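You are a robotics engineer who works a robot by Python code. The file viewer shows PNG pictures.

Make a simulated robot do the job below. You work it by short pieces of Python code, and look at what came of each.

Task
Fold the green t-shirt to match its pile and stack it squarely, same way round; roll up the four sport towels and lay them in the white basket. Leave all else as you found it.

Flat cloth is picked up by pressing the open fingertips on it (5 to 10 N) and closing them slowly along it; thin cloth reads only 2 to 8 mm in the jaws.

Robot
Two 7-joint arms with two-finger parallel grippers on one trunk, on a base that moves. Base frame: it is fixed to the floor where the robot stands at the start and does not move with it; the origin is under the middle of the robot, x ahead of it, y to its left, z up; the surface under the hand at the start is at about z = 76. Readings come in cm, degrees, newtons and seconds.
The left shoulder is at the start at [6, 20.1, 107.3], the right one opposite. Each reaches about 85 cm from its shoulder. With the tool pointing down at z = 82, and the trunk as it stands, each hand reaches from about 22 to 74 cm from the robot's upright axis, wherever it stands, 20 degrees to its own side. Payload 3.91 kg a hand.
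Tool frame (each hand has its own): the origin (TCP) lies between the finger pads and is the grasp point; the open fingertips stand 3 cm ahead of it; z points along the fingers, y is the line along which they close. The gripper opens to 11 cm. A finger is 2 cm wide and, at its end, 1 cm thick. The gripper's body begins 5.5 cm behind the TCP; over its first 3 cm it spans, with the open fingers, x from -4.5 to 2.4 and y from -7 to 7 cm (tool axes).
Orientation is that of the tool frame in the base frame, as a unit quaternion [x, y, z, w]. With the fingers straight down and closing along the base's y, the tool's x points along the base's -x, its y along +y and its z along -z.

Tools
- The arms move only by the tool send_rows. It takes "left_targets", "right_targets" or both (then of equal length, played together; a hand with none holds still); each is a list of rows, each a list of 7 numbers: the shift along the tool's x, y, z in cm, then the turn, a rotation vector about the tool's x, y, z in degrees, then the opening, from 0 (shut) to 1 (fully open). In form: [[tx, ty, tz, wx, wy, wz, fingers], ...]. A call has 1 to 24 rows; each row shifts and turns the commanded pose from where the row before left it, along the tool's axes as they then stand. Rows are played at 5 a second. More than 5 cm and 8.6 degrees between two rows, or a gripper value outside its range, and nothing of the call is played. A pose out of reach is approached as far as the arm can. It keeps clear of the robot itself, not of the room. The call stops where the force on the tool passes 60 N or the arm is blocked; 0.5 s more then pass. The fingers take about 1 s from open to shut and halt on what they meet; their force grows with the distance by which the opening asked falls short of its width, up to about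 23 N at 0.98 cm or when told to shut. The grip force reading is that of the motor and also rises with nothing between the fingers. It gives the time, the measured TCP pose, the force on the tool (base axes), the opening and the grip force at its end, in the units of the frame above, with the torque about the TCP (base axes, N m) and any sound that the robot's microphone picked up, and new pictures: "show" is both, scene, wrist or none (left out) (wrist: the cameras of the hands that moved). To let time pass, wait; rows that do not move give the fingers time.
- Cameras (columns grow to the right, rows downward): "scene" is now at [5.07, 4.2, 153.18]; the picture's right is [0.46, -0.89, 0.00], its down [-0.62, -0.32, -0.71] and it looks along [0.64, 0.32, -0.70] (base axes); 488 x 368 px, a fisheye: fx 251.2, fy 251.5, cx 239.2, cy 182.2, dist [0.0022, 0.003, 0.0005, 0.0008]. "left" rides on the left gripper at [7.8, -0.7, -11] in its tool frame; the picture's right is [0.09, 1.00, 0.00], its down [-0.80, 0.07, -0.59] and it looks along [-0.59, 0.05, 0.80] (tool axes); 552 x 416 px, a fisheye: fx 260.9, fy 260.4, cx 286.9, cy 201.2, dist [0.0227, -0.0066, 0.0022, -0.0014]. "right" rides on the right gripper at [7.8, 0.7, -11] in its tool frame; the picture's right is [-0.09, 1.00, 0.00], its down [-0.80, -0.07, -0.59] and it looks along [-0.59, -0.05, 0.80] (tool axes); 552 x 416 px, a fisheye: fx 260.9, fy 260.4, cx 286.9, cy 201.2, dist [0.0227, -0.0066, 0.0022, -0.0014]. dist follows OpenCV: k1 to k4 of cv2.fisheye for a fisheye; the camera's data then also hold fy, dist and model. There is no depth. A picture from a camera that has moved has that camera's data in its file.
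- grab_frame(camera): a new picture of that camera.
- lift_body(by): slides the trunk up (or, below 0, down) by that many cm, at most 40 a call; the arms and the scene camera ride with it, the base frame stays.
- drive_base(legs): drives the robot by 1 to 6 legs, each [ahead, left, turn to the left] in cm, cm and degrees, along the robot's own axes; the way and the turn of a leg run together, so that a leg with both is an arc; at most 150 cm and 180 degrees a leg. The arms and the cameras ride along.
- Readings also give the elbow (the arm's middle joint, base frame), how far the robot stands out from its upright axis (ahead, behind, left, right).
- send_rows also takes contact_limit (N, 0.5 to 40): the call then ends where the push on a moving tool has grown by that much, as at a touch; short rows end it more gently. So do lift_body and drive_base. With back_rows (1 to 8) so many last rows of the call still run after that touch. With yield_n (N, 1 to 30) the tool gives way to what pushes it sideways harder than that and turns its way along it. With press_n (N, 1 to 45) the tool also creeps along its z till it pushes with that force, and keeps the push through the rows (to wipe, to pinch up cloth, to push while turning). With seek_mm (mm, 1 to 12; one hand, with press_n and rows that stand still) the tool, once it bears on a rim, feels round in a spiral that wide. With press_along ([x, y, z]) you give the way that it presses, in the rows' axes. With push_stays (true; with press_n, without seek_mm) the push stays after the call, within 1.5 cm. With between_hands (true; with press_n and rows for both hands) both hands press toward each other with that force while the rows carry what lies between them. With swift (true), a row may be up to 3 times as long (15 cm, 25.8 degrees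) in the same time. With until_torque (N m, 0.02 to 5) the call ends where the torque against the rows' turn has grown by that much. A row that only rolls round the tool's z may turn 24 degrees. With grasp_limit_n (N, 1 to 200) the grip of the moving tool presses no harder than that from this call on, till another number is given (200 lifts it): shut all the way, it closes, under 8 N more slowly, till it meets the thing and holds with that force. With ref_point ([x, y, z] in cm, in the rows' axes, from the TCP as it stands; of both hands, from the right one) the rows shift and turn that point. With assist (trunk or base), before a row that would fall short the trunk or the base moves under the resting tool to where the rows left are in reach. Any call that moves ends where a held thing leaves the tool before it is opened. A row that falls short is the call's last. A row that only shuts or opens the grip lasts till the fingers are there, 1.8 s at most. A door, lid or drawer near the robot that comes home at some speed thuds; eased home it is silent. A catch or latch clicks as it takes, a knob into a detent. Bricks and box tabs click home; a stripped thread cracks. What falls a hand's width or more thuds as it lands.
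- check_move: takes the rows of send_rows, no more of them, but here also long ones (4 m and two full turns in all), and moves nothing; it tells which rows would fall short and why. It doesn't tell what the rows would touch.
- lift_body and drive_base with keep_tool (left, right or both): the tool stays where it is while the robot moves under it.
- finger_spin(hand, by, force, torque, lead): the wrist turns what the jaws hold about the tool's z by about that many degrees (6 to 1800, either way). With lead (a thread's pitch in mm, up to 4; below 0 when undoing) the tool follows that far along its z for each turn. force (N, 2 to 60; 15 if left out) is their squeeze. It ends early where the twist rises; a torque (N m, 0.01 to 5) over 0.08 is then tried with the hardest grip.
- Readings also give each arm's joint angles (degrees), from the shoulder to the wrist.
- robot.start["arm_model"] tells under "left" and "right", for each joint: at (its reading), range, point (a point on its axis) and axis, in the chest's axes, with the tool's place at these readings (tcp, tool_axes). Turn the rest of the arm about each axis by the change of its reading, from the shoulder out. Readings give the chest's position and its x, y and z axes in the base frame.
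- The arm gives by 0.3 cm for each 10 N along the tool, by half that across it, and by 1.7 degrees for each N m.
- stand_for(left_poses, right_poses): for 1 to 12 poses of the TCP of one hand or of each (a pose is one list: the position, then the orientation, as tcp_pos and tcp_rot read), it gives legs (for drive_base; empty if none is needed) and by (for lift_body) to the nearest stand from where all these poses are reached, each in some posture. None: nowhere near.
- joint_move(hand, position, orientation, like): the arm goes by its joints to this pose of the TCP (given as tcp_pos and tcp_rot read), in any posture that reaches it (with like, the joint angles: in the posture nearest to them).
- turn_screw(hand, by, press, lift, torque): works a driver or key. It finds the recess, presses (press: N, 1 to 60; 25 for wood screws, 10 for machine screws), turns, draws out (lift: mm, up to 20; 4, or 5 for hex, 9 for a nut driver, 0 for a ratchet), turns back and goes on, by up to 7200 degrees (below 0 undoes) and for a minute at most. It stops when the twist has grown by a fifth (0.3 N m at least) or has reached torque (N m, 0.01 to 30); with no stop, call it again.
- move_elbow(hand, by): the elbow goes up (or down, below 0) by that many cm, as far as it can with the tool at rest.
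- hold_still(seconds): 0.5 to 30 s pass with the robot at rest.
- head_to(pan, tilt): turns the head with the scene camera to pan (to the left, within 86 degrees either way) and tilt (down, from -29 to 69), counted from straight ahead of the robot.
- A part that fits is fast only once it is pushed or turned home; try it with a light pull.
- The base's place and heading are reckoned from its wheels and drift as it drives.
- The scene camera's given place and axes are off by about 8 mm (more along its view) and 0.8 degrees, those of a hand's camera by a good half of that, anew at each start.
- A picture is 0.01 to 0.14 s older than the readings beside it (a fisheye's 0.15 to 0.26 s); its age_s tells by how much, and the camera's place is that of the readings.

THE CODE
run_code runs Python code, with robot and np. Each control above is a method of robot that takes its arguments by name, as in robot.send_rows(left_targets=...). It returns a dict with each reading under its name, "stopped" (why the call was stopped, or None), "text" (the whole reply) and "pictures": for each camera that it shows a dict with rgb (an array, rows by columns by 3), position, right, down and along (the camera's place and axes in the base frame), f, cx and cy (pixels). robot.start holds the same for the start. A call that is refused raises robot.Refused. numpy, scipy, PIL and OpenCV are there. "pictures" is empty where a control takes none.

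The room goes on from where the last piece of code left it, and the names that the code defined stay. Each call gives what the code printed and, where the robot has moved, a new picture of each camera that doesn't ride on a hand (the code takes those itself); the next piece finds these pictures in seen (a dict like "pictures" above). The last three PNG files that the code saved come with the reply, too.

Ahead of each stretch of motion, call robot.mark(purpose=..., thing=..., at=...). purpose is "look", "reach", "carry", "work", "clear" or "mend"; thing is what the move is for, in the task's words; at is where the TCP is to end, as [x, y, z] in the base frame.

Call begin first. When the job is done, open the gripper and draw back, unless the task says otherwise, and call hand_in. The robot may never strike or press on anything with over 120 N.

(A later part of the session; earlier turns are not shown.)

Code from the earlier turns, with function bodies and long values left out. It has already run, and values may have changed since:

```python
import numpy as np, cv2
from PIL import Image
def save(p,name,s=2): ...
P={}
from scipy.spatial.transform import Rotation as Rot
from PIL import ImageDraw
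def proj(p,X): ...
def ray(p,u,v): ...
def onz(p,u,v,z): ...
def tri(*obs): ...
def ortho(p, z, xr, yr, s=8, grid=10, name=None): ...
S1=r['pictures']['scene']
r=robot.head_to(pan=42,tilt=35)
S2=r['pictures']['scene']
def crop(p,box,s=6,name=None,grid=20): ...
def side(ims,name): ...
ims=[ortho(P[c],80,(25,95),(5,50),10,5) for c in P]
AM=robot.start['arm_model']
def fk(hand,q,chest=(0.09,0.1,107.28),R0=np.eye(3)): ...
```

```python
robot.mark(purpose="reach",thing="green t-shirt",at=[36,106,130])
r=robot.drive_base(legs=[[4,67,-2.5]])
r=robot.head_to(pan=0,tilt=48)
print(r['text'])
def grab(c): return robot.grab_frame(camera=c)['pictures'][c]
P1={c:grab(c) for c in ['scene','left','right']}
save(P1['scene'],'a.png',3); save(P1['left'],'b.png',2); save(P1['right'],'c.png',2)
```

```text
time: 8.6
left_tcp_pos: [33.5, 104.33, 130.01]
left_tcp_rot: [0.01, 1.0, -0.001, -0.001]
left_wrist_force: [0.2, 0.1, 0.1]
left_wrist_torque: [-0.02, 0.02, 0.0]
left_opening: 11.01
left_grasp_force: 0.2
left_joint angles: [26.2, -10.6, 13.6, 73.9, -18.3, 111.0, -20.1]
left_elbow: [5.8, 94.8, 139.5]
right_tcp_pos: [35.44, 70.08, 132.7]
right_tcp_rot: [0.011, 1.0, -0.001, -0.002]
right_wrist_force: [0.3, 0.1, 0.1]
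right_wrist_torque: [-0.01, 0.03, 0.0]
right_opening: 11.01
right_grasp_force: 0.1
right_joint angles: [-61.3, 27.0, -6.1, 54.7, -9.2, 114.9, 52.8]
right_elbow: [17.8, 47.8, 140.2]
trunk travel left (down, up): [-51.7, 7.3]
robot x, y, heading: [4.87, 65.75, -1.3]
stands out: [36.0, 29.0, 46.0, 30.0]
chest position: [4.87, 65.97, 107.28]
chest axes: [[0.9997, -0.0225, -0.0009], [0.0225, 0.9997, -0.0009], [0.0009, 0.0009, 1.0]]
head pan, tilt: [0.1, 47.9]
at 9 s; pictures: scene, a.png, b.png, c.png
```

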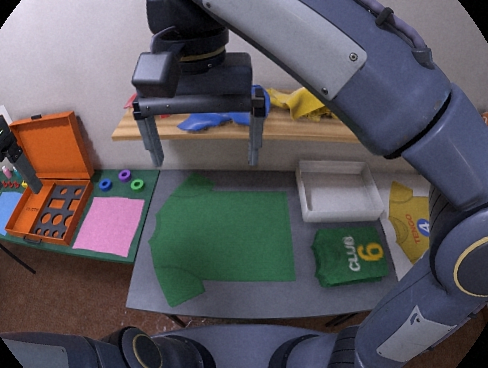

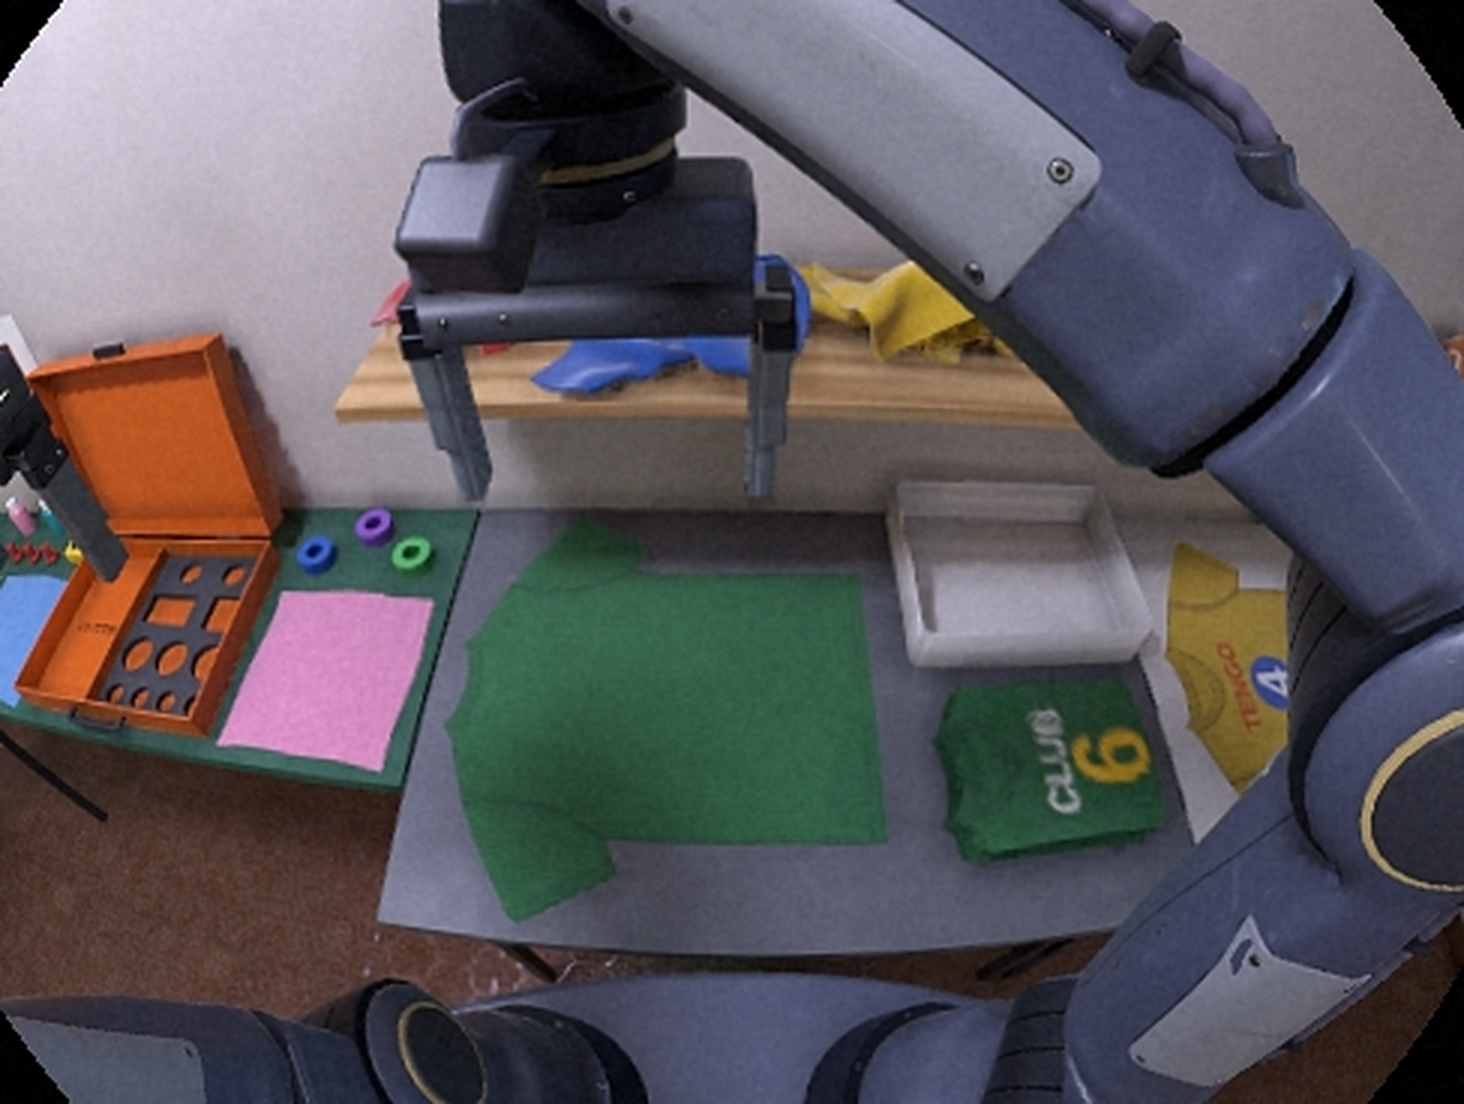

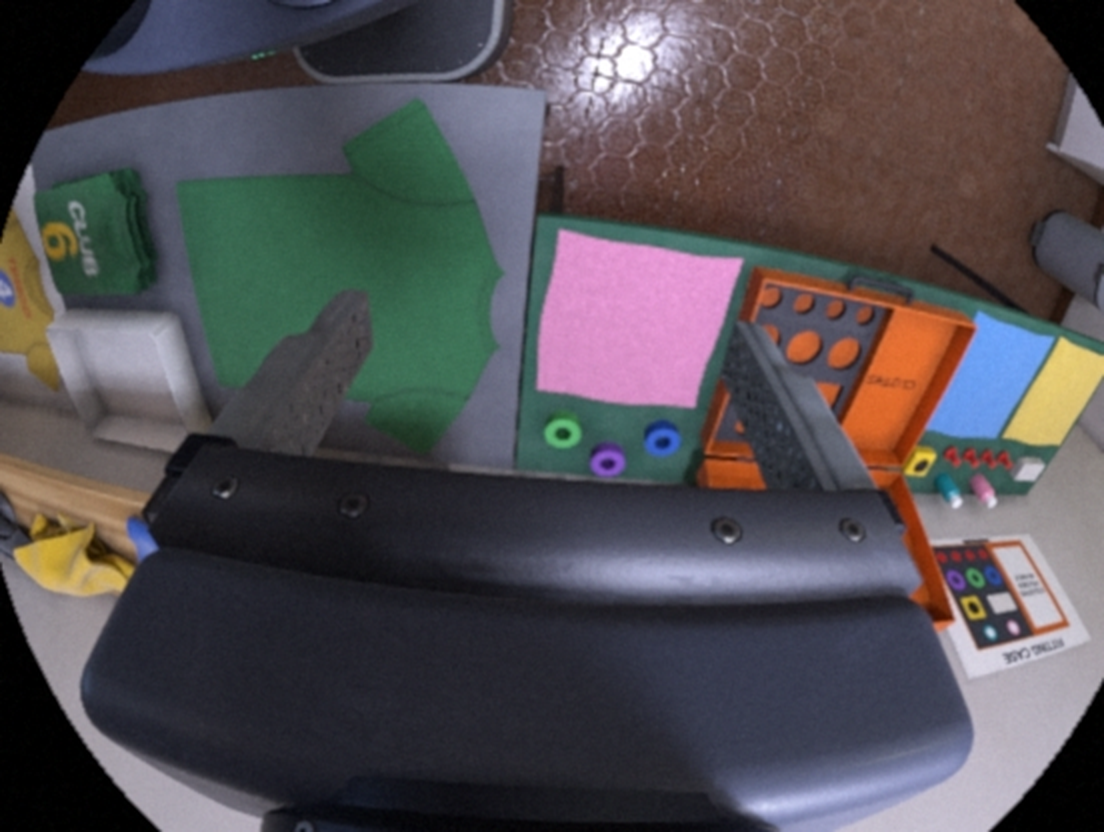

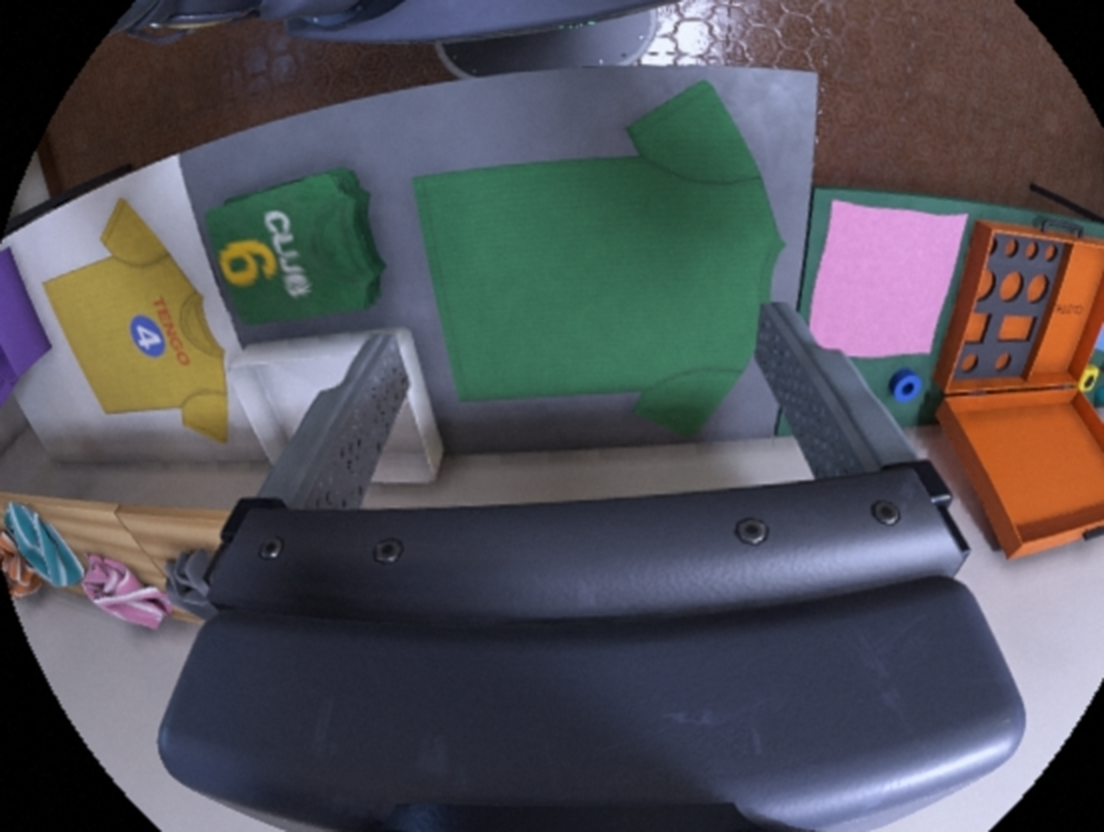

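```python
for c in P1: ortho(P1[c],76,(20,95),(5,105),12,5,c+'_o.png')
```

```text
at 9 s; pictures: scene_o.png, left_o.png, right_o.png
```

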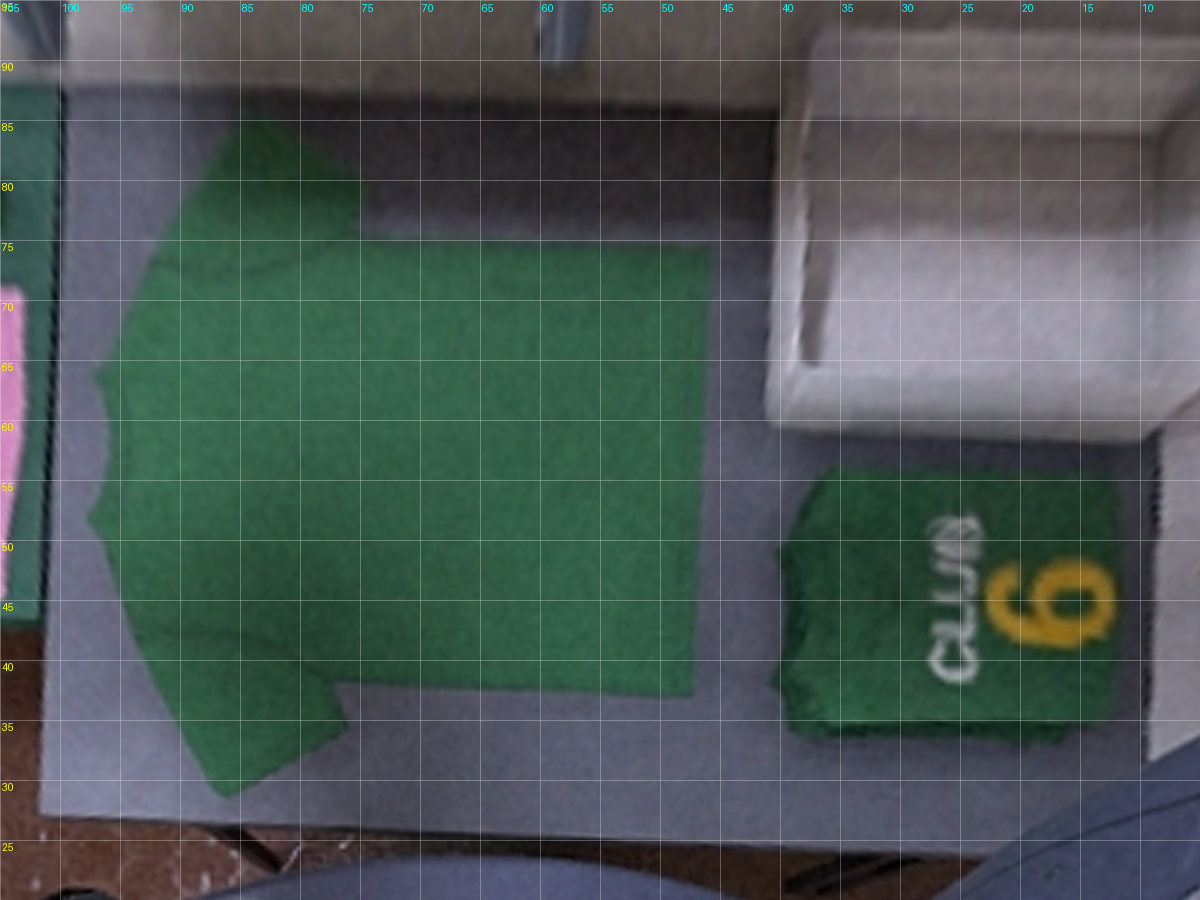

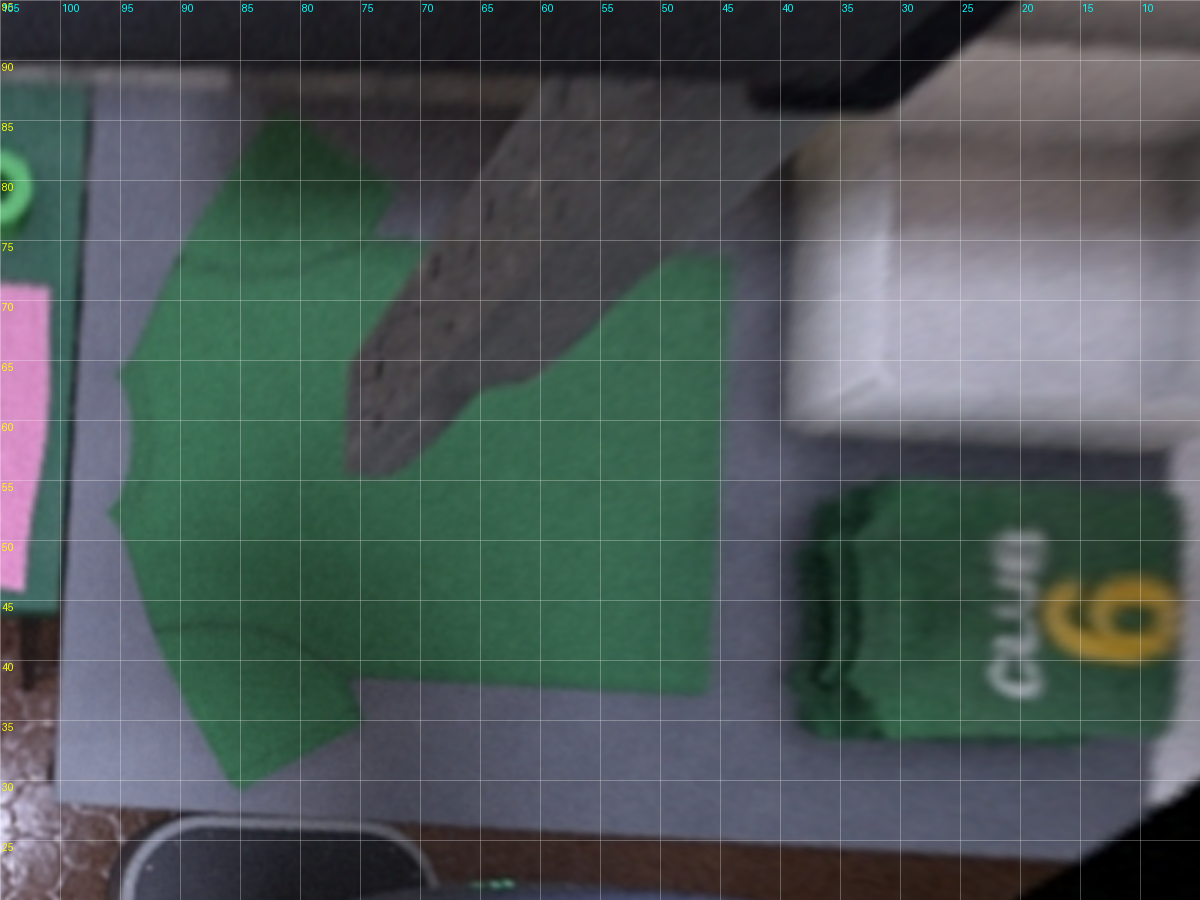

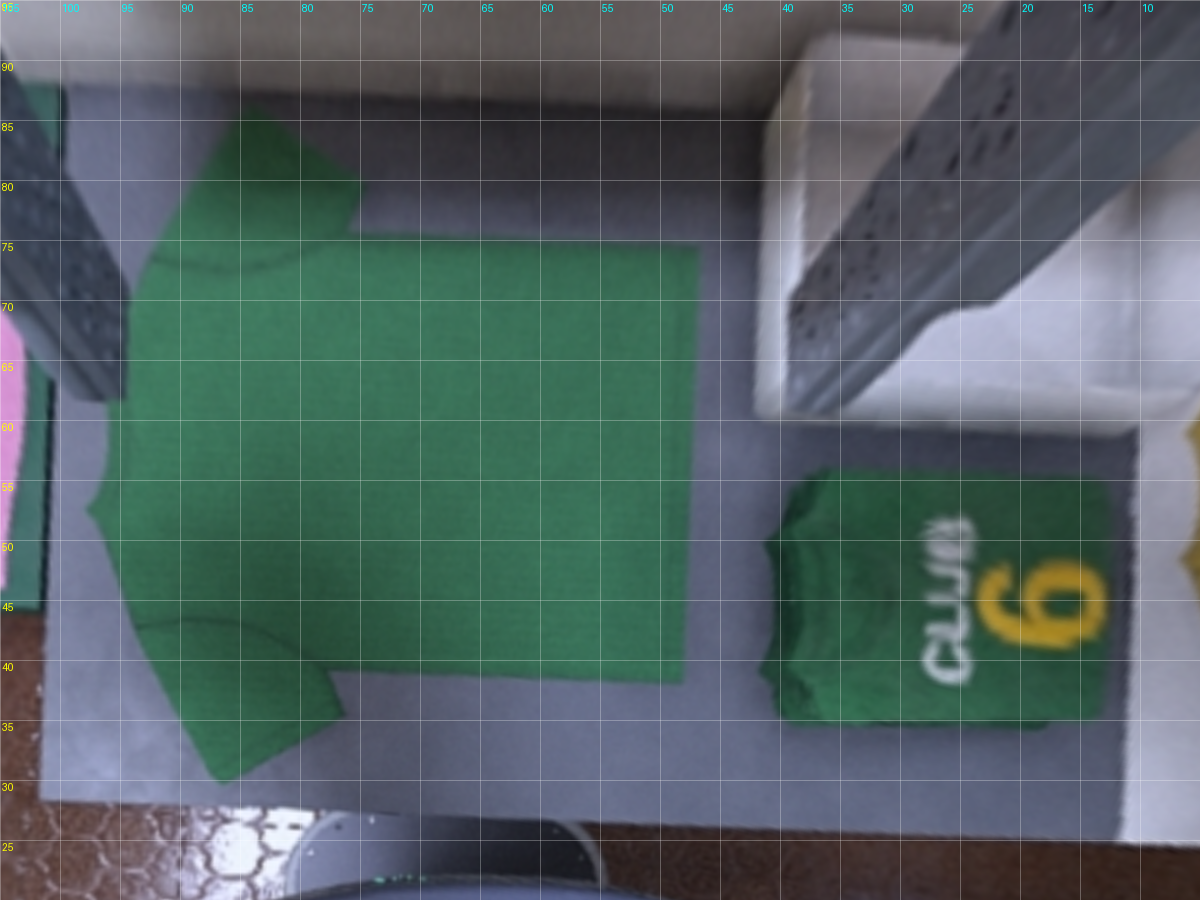

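```python
side([crop(P1['scene'],(95,110,155,160),8,grid=10),crop(P['left'],(450,265,510,315),8,grid=10)],'a.png')
side([crop(P['scene'],(295,120,355,170),8,grid=10),crop(P1['right'],(30,235,90,285),8,grid=10),crop(S2,(350,190,410,240),8,grid=10)],'b.png')
side([crop(P1['scene'],(285,150,395,295),5,grid=10),crop(P['scene'],(175,150,325,295),5,grid=10)],'c.png')
```

```text
at 9 s; pictures: a.png, b.png, c.png
```

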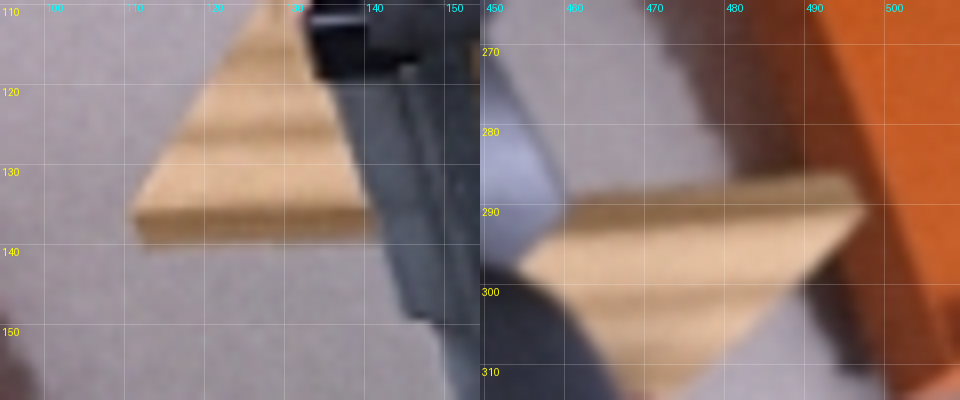

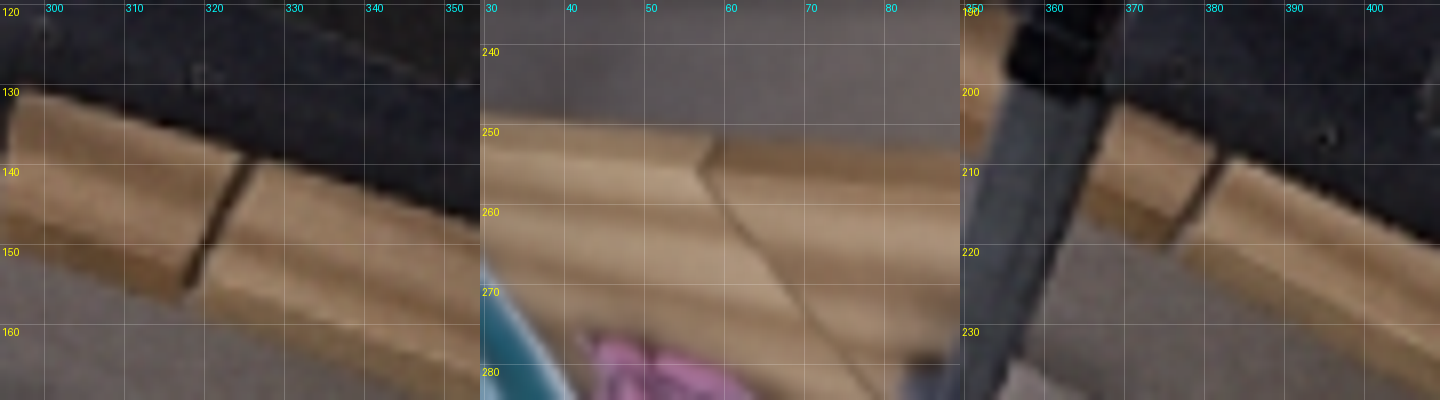

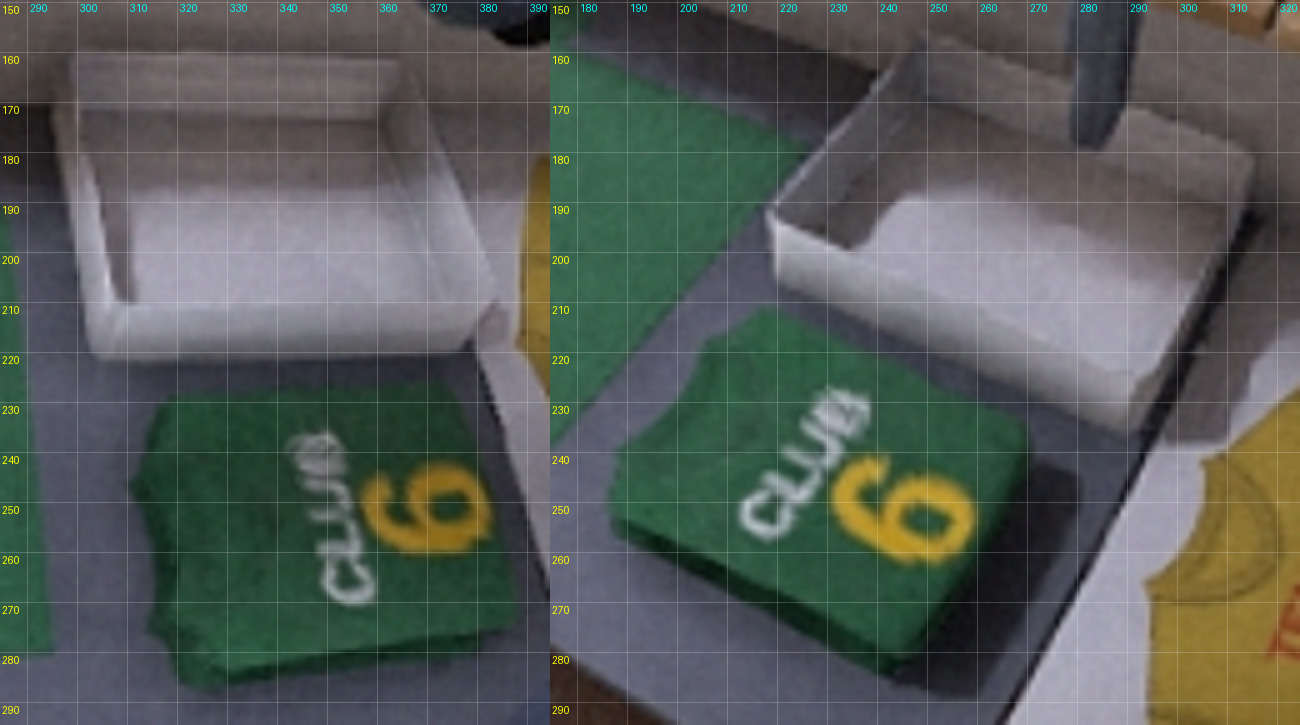

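```python
np.set_printoptions(precision=2,suppress=True)
print('shelf corner top',tri((P1['scene'],110.8,136),(P['left'],498,290.5)))
print('shelf corner bot',tri((P1['scene'],112.5,141),(P['left'],495.5,286)))
print('seam bot',tri((P['scene'],317,157.5),(P1['right'],59,251.5),(S2,375.5,221)))
print('seam top',tri((P['scene'],319,153),(P1['right'],56.5,256),(S2,378,217)))
print('basket rim NL',tri((P1['scene'],307,210.5),(P['scene'],219,193)))
print('basket rim FL',tri((P1['scene'],299,160.5),(P['scene'],250,156)))
print('basket rim FR',tri((P1['scene'],367,162),(P['scene'],315,182)))
print('basket rim NR',tri((P1['scene'],384,209),(P['scene'],293,225)))
print('pile 6 loop',tri((P1['scene'],373,251),(P['scene'],248,253.5)))
print('pile C',tri((P1['scene'],354,265),(P['scene'],217.5,252)))
ims=[ortho(p,81.5,(28,60),(8,45),12,5) for p in (P['scene'],P['left'],P['right'])]
ims2=[ortho(p,81.5,(28,60),(8,45),12,5) for p in (P1['scene'],P1['left'],P1['right'])]
side(ims,'a.png'); side(ims2,'b.png')
```

```text
shelf corner top (array([ 68.51, 104.12, 110.62]), [0.23997437203188732, 0.23997437203188607])
shelf corner bot (array([ 68.42, 104.09, 108.84]), [0.34918612650323655, 0.3491861265032195])
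seam bot (array([ 60.53,   8.59, 111.84]), [0.32927747020407266, 0.13346174144495934, 0.3408860596942311])
seam top (array([ 60.8 ,   8.39, 113.23]), [0.3321425892492667, 0.14785305524847023, 0.3255414216977481])
basket rim NL (array([59.96, 41.07, 82.65]), [0.1664572893298945, 0.1664572893298781])
basket rim FL (array([84.63, 39.65, 83.58]), [0.3104476468548389, 0.3104476468548331])
basket rim FR (array([82.  ,  8.92, 84.47]), [0.4233226470280698, 0.4233226470280422])
basket rim NR (array([57.76, 10.38, 83.84]), [0.04767113473522153, 0.04767113473520905])
pile 6 loop (array([42.18, 19.93, 81.61]), [0.09263666738892672, 0.0926366673889192])
pile C (array([37.87, 28.78, 82.08]), [0.05832912566167367, 0.058329125661662415])
at 9 s; pictures: a.png, b.png
```

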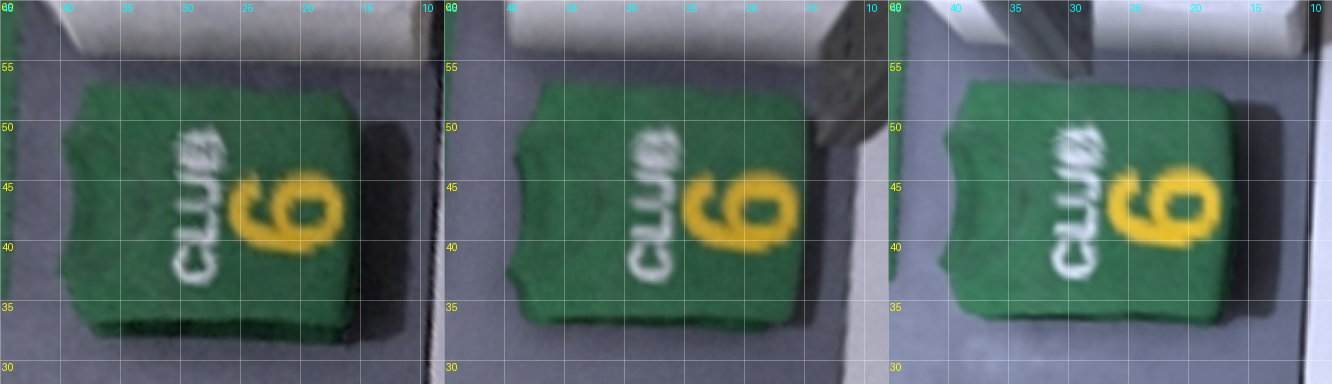

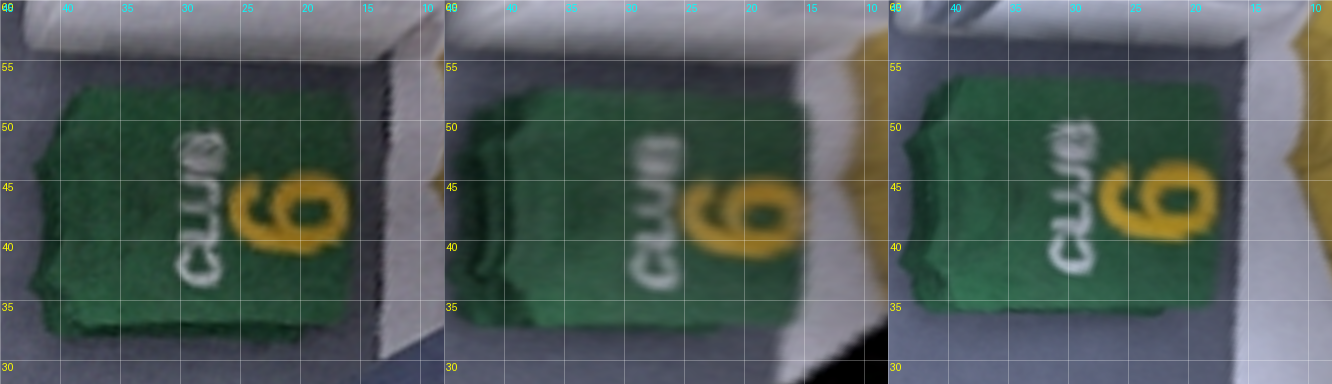

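```python
from scipy.interpolate import PchipInterpolator, CubicSpline
from scipy.spatial.transform import Slerp
ST=dict(r)
R0=Rot.from_quat([0,1,0,0])
def RT(tilt=0,yaw=0,roll=0,spin=0):
    # spin about own axis (as yaw), roll about base x, tilt forward, then yaw
    return Rot.from_euler('z',yaw,degrees=True)*Rot.from_euler('y',-tilt,degrees=True)*Rot.from_euler('x',roll,degrees=True)*Rot.from_euler('z',spin,degrees=True)*R0
GRIP={'left':1.0,'right':1.0}
def cur(h): return np.array(ST[h+'_tcp_pos'],float),Rot.from_quat(ST[h+'_tcp_rot']),GRIP[h]
def upd(r):
    for k,v in r.items():
        if k!='pictures': ST[k]=v
    return r
def brief(r=None):
    r=r or ST
    print('t',r['time'],'stopped:',r['stopped'])
    for h in ('left','right'):
        if h+'_tcp_pos' in r:
            R=Rot.from_quat(r[h+'_tcp_rot'])
            print(h,np.array(r[h+'_tcp_pos']),'z',R.apply([0,0,1]),'y',R.apply([0,1,0]),'F',r[h+'_wrist_force'],'open',r[h+'_opening'],'gf',r[h+'_grasp_force'],'elb',r[h+'_elbow'],'q',r[h+'_joint angles'])
    extra=[l for l in r['text'].split('\n') if not l.startswith(('left_','right_','time','trunk','robot x','stands','chest','head'))]
    if extra: print(extra)
def sample(W,speed=4.0,rspeed=7.5,ease=True,nmin=1,start=None):
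    # W: {hand:[(pos,rot,open),...]} equal counts ; returns {hand:[poses]}
    full={h:[(start[h] if start else cur(h))]+[(np.array(p,float),R,g) for p,R,g in w] for h,w in W.items()}
    m=len(next(iter(full.values())))
    d=np.zeros(m-1)
    for h,w in full.items():
        assert len(w)==m
        for i in range(m-1):
            d[i]=max(d[i],np.linalg.norm(w[i+1][0]-w[i][0])/speed,np.degrees((w[i][1].inv()*w[i+1][1]).magnitude())/rspeed,1e-2)
    T=np.r_[0,np.cumsum(d)]
    n=max(nmin,int(np.ceil(T[-1]+(1 if ease else 0))))
    while True:
        wgt=np.ones(n)
        if ease and n>=4: wgt[0]=wgt[-1]=.5
        ts=np.minimum(np.cumsum(wgt)/wgt.sum()*T[-1],T[-1])
        out={};ok=True
        for h,w in full.items():
            ps=PchipInterpolator(T,np.array([x[0] for x in w]))(ts)
            Rs=Slerp(T,Rot.concatenate([x[1] for x in w]))(ts)
            gs=np.interp(ts,T,[x[2] for x in w])
            out[h]=[(ps[i],Rs[i],gs[i]) for i in range(n)]
            rr=np.array(torows(w[0],out[h]))
            if np.linalg.norm(rr[:,:3],axis=1).max()>4.95 or np.linalg.norm(rr[:,3:6],axis=1).max()>8.5: ok=False
        if ok: return out
        n+=1
def torows(s,poses):
    rows=[];p,R=s[0],s[1]
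    for q,Q,g in poses:
        rows.append([float(x) for x in np.r_[R.inv().apply(q-p),np.degrees((R.inv()*Q).as_rotvec()),np.clip(g,0,1)]]); p,R=q,Q
    return rows
def play(S,quiet=False,**kw):
    n=len(next(iter(S.values()))); k=int(np.ceil(n/24)); idx=np.array_split(np.arange(n),k)
    for ii in idx:
        a={h+'_targets':torows(cur(h),[S[h][i] for i in ii]) for h in S}
        if k>1:
            for key in a:
                rw=a[key][0]; nn=np.linalg.norm(rw[:3]); mm=np.linalg.norm(rw[3:6])
                if nn>4.99 or mm>8.59:
                    print('off track, halting',key,rw); brief(); return ST
        r=upd(robot.send_rows(**a,**kw))
        for h in S: GRIP[h]=float(np.clip(S[h][ii[-1]][2],0,1))
        if r['stopped']: break
    if not quiet or r['stopped']: brief(r)
    return r
def go(L=None,R=None,speed=4.0,rspeed=7.5,ease=True,nmin=1,**kw):
    W={}
    if L: W['left']=L
    if R: W['right']=R
    return play(sample(W,speed,rspeed,ease,nmin),**kw)
def chk(L=None,R=None):
    a={}
    if L: a['left_targets']=torows(cur('left'),[(np.array(p,float),Q,g) for p,Q,g in L])
    if R: a['right_targets']=torows(cur('right'),[(np.array(p,float),Q,g) for p,Q,g in R])
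    r=robot.check_move(**a); print(r['text']); return r
O=np.array([55.85,46.75,0]); A_=np.array([0.0425,0.999,0]); B_=np.array([0.999,-0.0425,0]); YAW=-2.4
def sh(a,b,z): return O+a*A_+b*B_+np.array([0,0,z])
def tip2tcp(tip,R):
    # tip: lowest point of the finger ends
    z=R.apply([0,0,1]); x=R.apply([1,0,0]); s=-np.clip(x[2]*4,-1,1)
    return np.array(tip)-3*z-s*0.9*x
Rf=RT(30,YAW)
Lw=[((40,92,105),RT(15,YAW),.7),(tip2tcp(sh(36,5,85),Rf),Rf,.42),(tip2tcp(sh(36,24,79),Rf),Rf,.42),(tip2tcp(sh(36,24,76),Rf),Rf,.42)]
Rw=[((40,58,105),RT(15,YAW),.7),(tip2tcp(sh(3,3,85),Rf),Rf,.42),(tip2tcp(sh(3,17,79),Rf),Rf,.42),(tip2tcp(sh(3,17,76),Rf),Rf,.42)]
x=chk(Lw,Rw); print(x.keys()); print(Lw[-1][0],Rw[-1][0])
```

```text
every row is in reach
dict_keys(['stopped', 'text', 'every row is in reach', 'pictures'])
[80.64 81.72 79.05] [72.24 49.05 79.05]
at 9 s; pictures: scene
```

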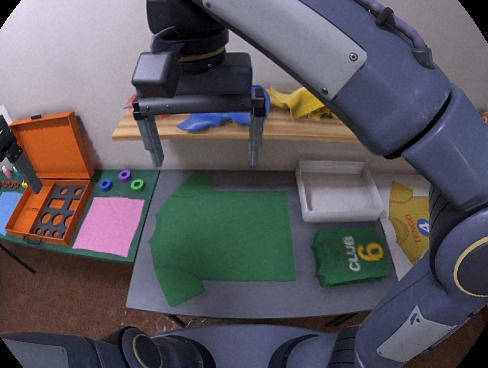

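```python
robot.mark(purpose="reach",thing="green t-shirt, far sleeve and far hem corner",at=[80.6,81.7,79])
r=go(Lw[:2],Rw[:2],speed=4.6)
def look(name=True):
    global C
    C={c:grab(c) for c in ['scene','left','right']}
    return C
look(); save(C['scene'],'a.png',2); save(C['left'],'b.png',2); save(C['right'],'c.png',2)
P2=C
```

```text
t 13.1 stopped: None
left [61.5  82.42 88.18] z [ 0.5  -0.02 -0.87] y [0.04 1.   0.  ] F [0.5, 0.8, 0.6] open 4.58 gf 0.0 elb [34.8, 95.5, 129.5] q [4.7, 43.9, 9.4, 104.2, -90.0, 23.4, 76.9]
right [58.2  49.55 88.13] z [ 0.5  -0.02 -0.86] y [0.04 1.   0.  ] F [0.1, 1.1, 0.9] open 4.51 gf 0.0 elb [31.9, 50.4, 132.9] q [-32.6, 48.8, -33.8, 109.4, -50.3, 0.1, 60.5]
["left joints allow a turn about the tool's z of: [250.0, -90.0]", "right joints allow a turn about the tool's z of: [240.0, -340.0]"]
at 13 s; pictures: scene, a.png, b.png, c.png
```

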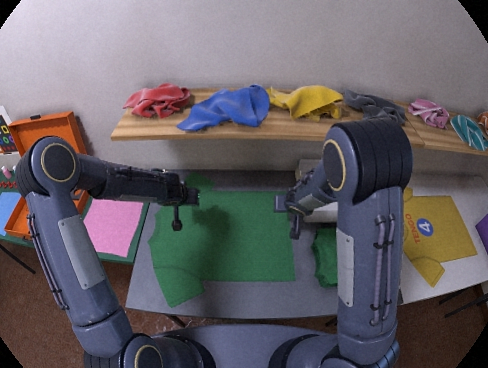

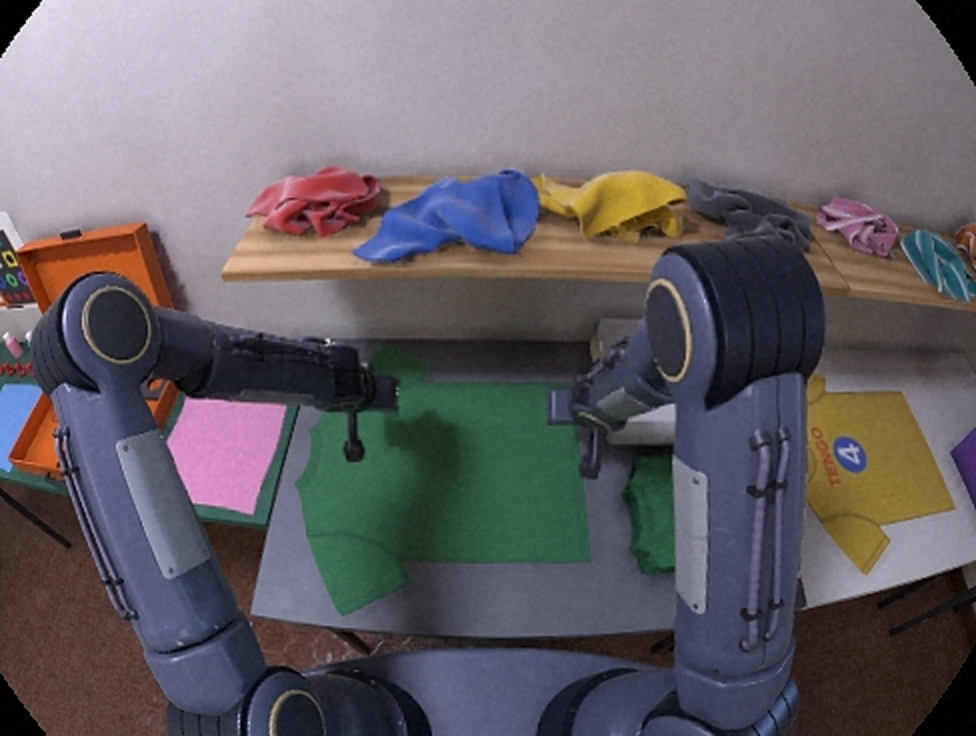

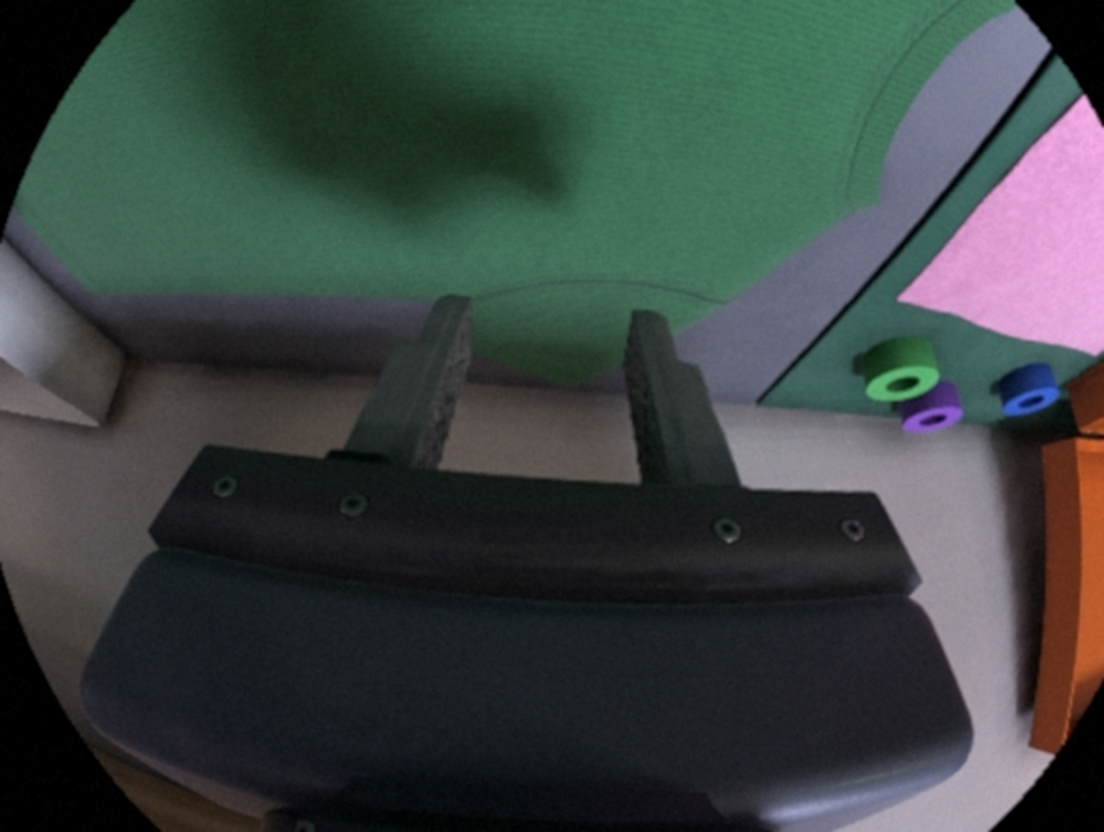

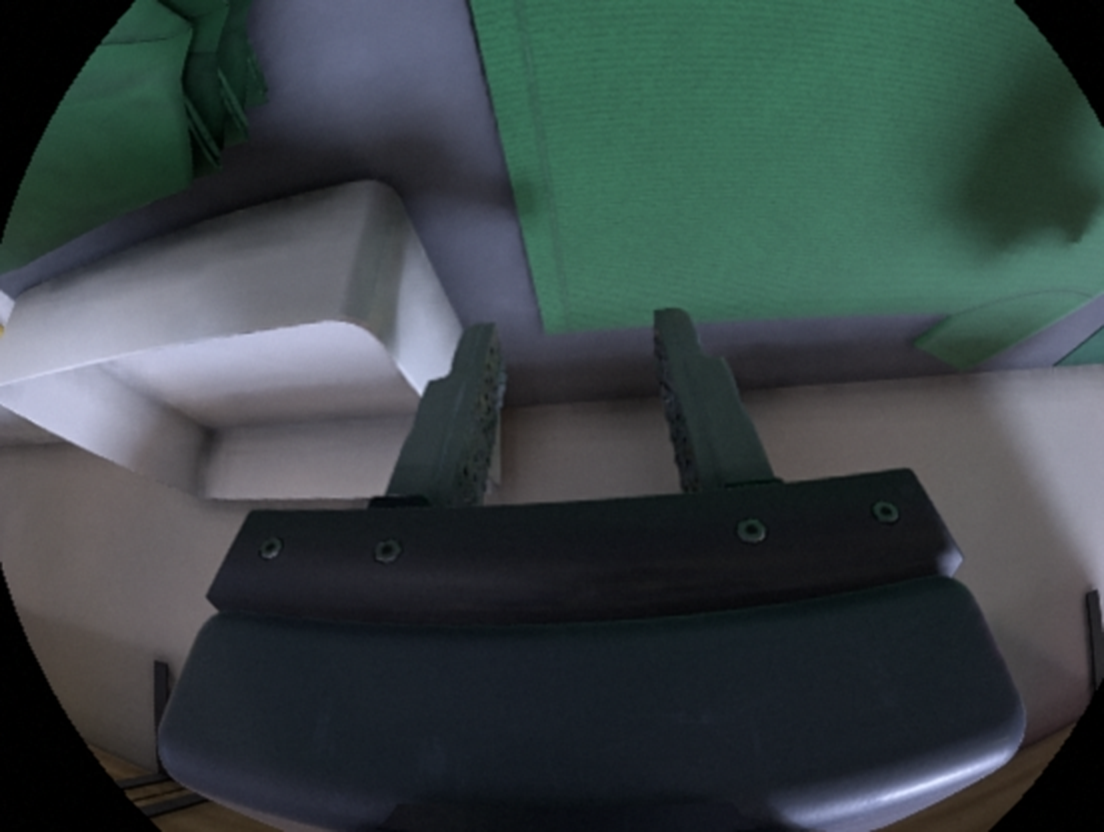

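```python
side([ortho(C['left'],76.2,(55,90),(68,102),16,5),ortho(C['right'],76.2,(50,90),(35,70),16,5)],'a.png')
def onx(p,u,v,x):
    d=ray(p,u,v); return p['position']+d*(x-p['position'][0])/d[0]
print('bracket L',onx(C['right'],546,296,87),onx(C['right'],550,345,87))
print('bracket R',onx(C['right'],80,331,84),onx(C['right'],81,385,84))
for c,u,v in (('right',271,166),('right',457,172),('right',486,184),('left',290,192),('left',440,102),('left',45,147)):
    print(c,onz(C[c],u,v,76.2))
side([crop(C['scene'],(115,70,290,145),8,grid=0)],'b.png');side([crop(C['scene'],(255,70,440,145),8,grid=0)],'c.png')
```

```text
bracket L [ 87.    95.48 100.15] [ 87.    95.47 110.19]
bracket R [ 84.     5.56 100.55] [ 84.     5.28 111.92]
right [74.18 46.19 76.2 ]
right [80.15 75.07 76.2 ]
right [86.01 85.31 76.2 ]
left [85.52 83.19 76.2 ]
left [63.92 96.47 76.2 ]
left [73.16 44.47 76.2 ]
at 13 s; pictures: a.png, b.png, c.png
```

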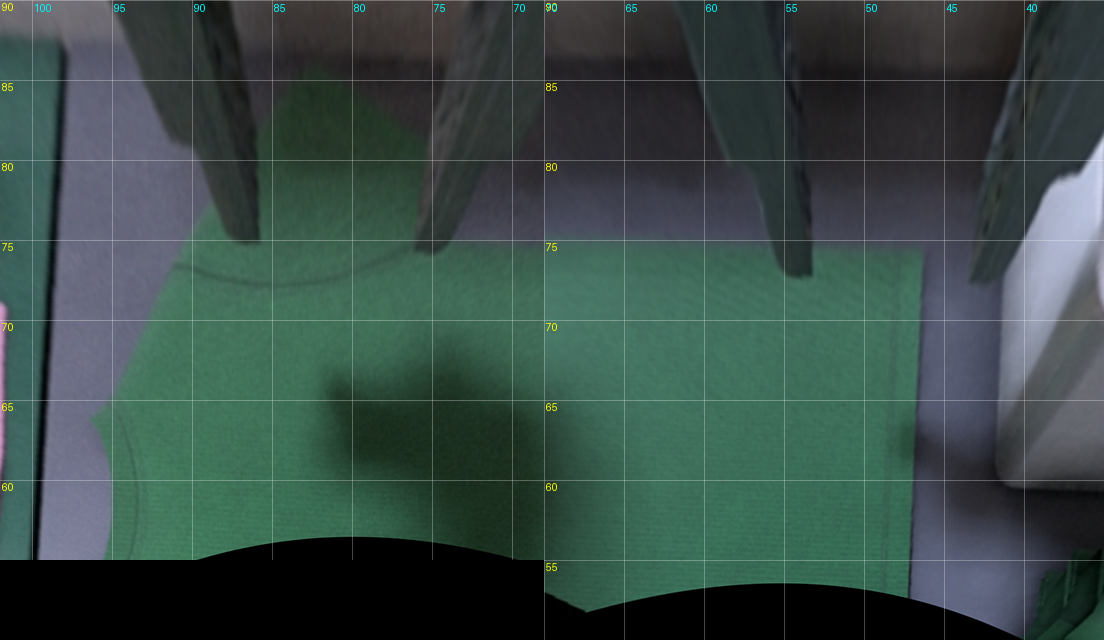

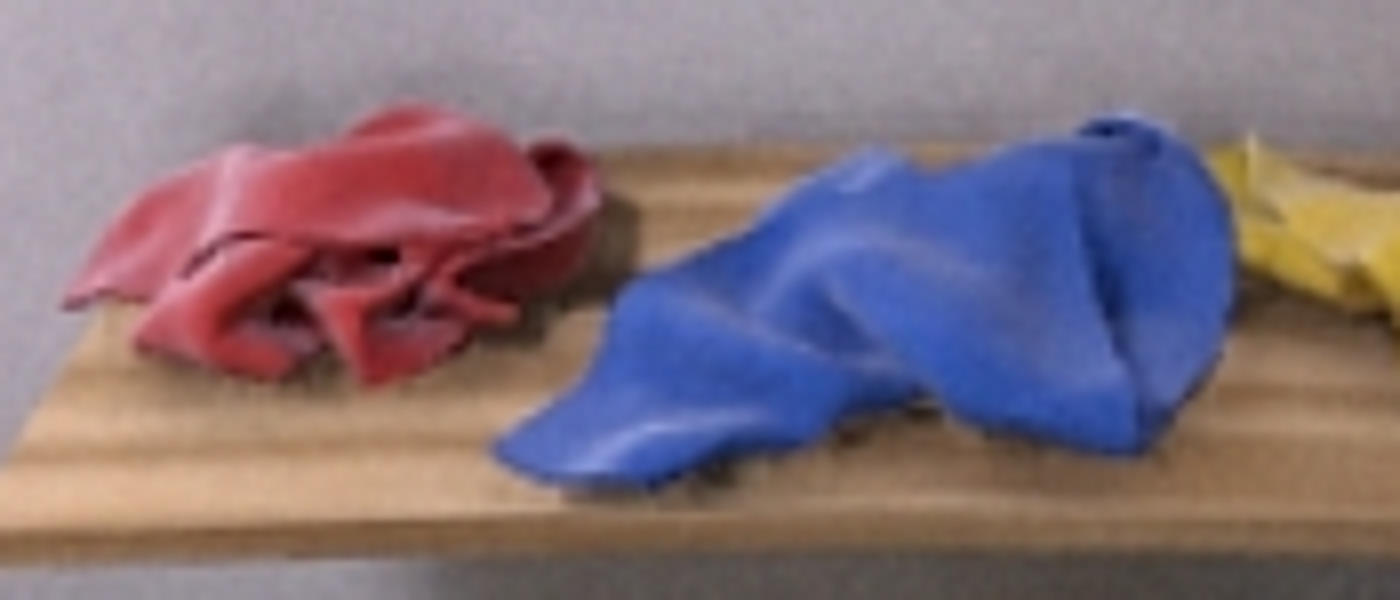

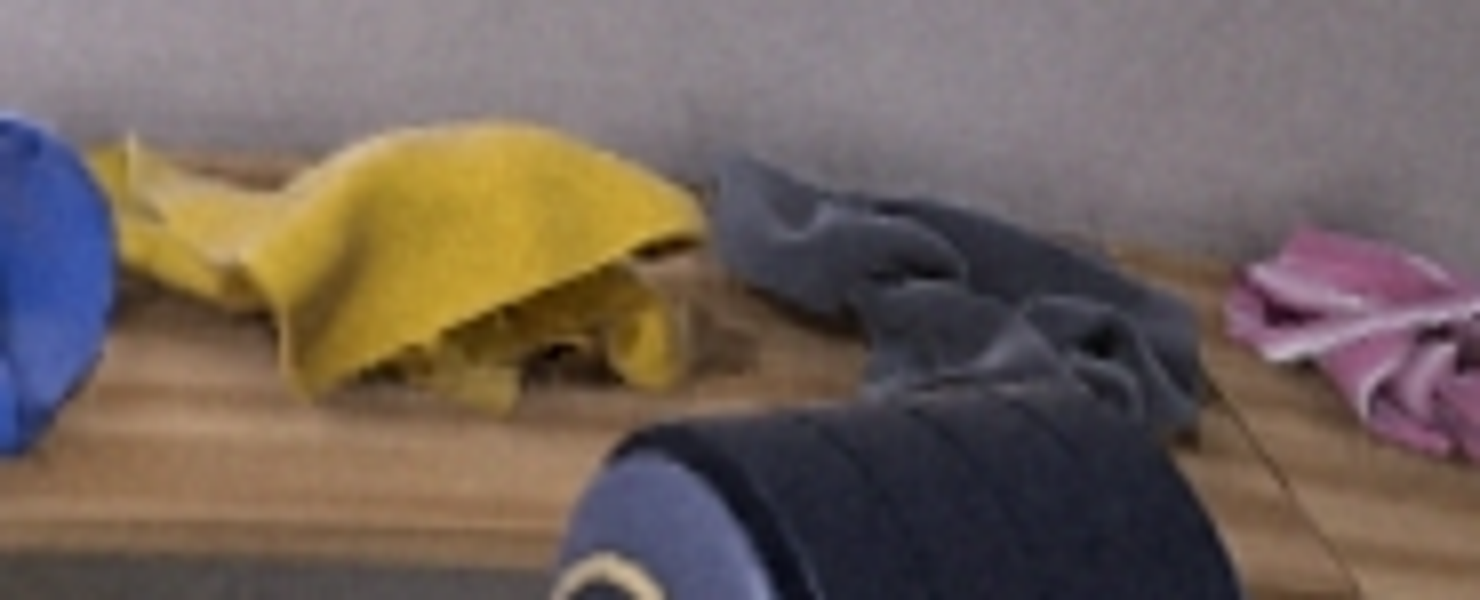

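```python
r=go([(tip2tcp(sh(36,21,79),Rf),Rf,.42),(tip2tcp(sh(36,24,77.0),Rf),Rf,.42)],
     [(tip2tcp(sh(3.1,14.5,79),Rf),Rf,.40),(tip2tcp(sh(3.1,17,77.0),Rf),Rf,.40)],speed=3.5,contact_limit=None) if False else None
r=go([(tip2tcp(sh(36,21,79),Rf),Rf,.42),(tip2tcp(sh(36,24,77.0),Rf),Rf,.42)],
     [(tip2tcp(sh(3.1,14.5,79),Rf),Rf,.40),(tip2tcp(sh(3.1,17,77.0),Rf),Rf,.40)],speed=3.5)
def down_in_tool(h): return [float(x) for x in cur(h)[1].inv().apply([0,0,-1])]
if not r['stopped']:
    r=upd(robot.send_rows(left_targets=[[0,0,0,0,0,0,GRIP['left']]]*5,right_targets=[[0,0,0,0,0,0,GRIP['right']]]*5,press_n=7,press_along=down_in_tool('left')))
    brief()
look(); save(C['left'],'b.png',2); save(C['right'],'c.png',2)
```

```text
t 14.9 stopped: None
left [80.73 81.61 80.03] z [ 0.5  -0.02 -0.87] y [0.04 1.   0.  ] F [0.5, 0.4, 0.5] open 4.58 gf 0.0 elb [44.1, 92.5, 111.5] q [9.5, 78.9, 23.4, 46.1, -65.4, 36.7, 30.1]
right [72.27 49.1  80.02] z [ 0.5  -0.02 -0.87] y [0.05 1.   0.  ] F [-0.2, 1.0, 0.7] open 4.51 gf 0.0 elb [41.2, 44.2, 120.9] q [-7.3, 67.4, -9.6, 72.6, -48.3, 16.2, 45.7]
["left joints allow a turn about the tool's z of: [200.0, -190.0]", "right joints allow a turn about the tool's z of: [210.0, -230.0]"]
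t 16.5 stopped: None
left [80.75 81.64 79.27] z [ 0.51 -0.02 -0.86] y [0.04 1.   0.  ] F [-1.1, 0.0, 7.4] open 4.58 gf 0.2 elb [44.2, 92.3, 111.0] q [9.5, 80.0, 22.9, 45.4, -65.6, 35.8, 30.3]
right [72.24 49.14 79.21] z [ 0.5  -0.02 -0.86] y [ 0.04  1.   -0.  ] F [-0.5, 0.8, 6.9] open 4.42 gf 0.0 elb [41.5, 44.6, 120.3] q [-7.6, 68.7, -10.7, 72.0, -48.4, 15.2, 46.4]
["left joints allow a turn about the tool's z of: [200.0, -190.0]", "right joints allow a turn about the tool's z of: [210.0, -230.0]"]
at 17 s; pictures: scene, b.png, c.png
```

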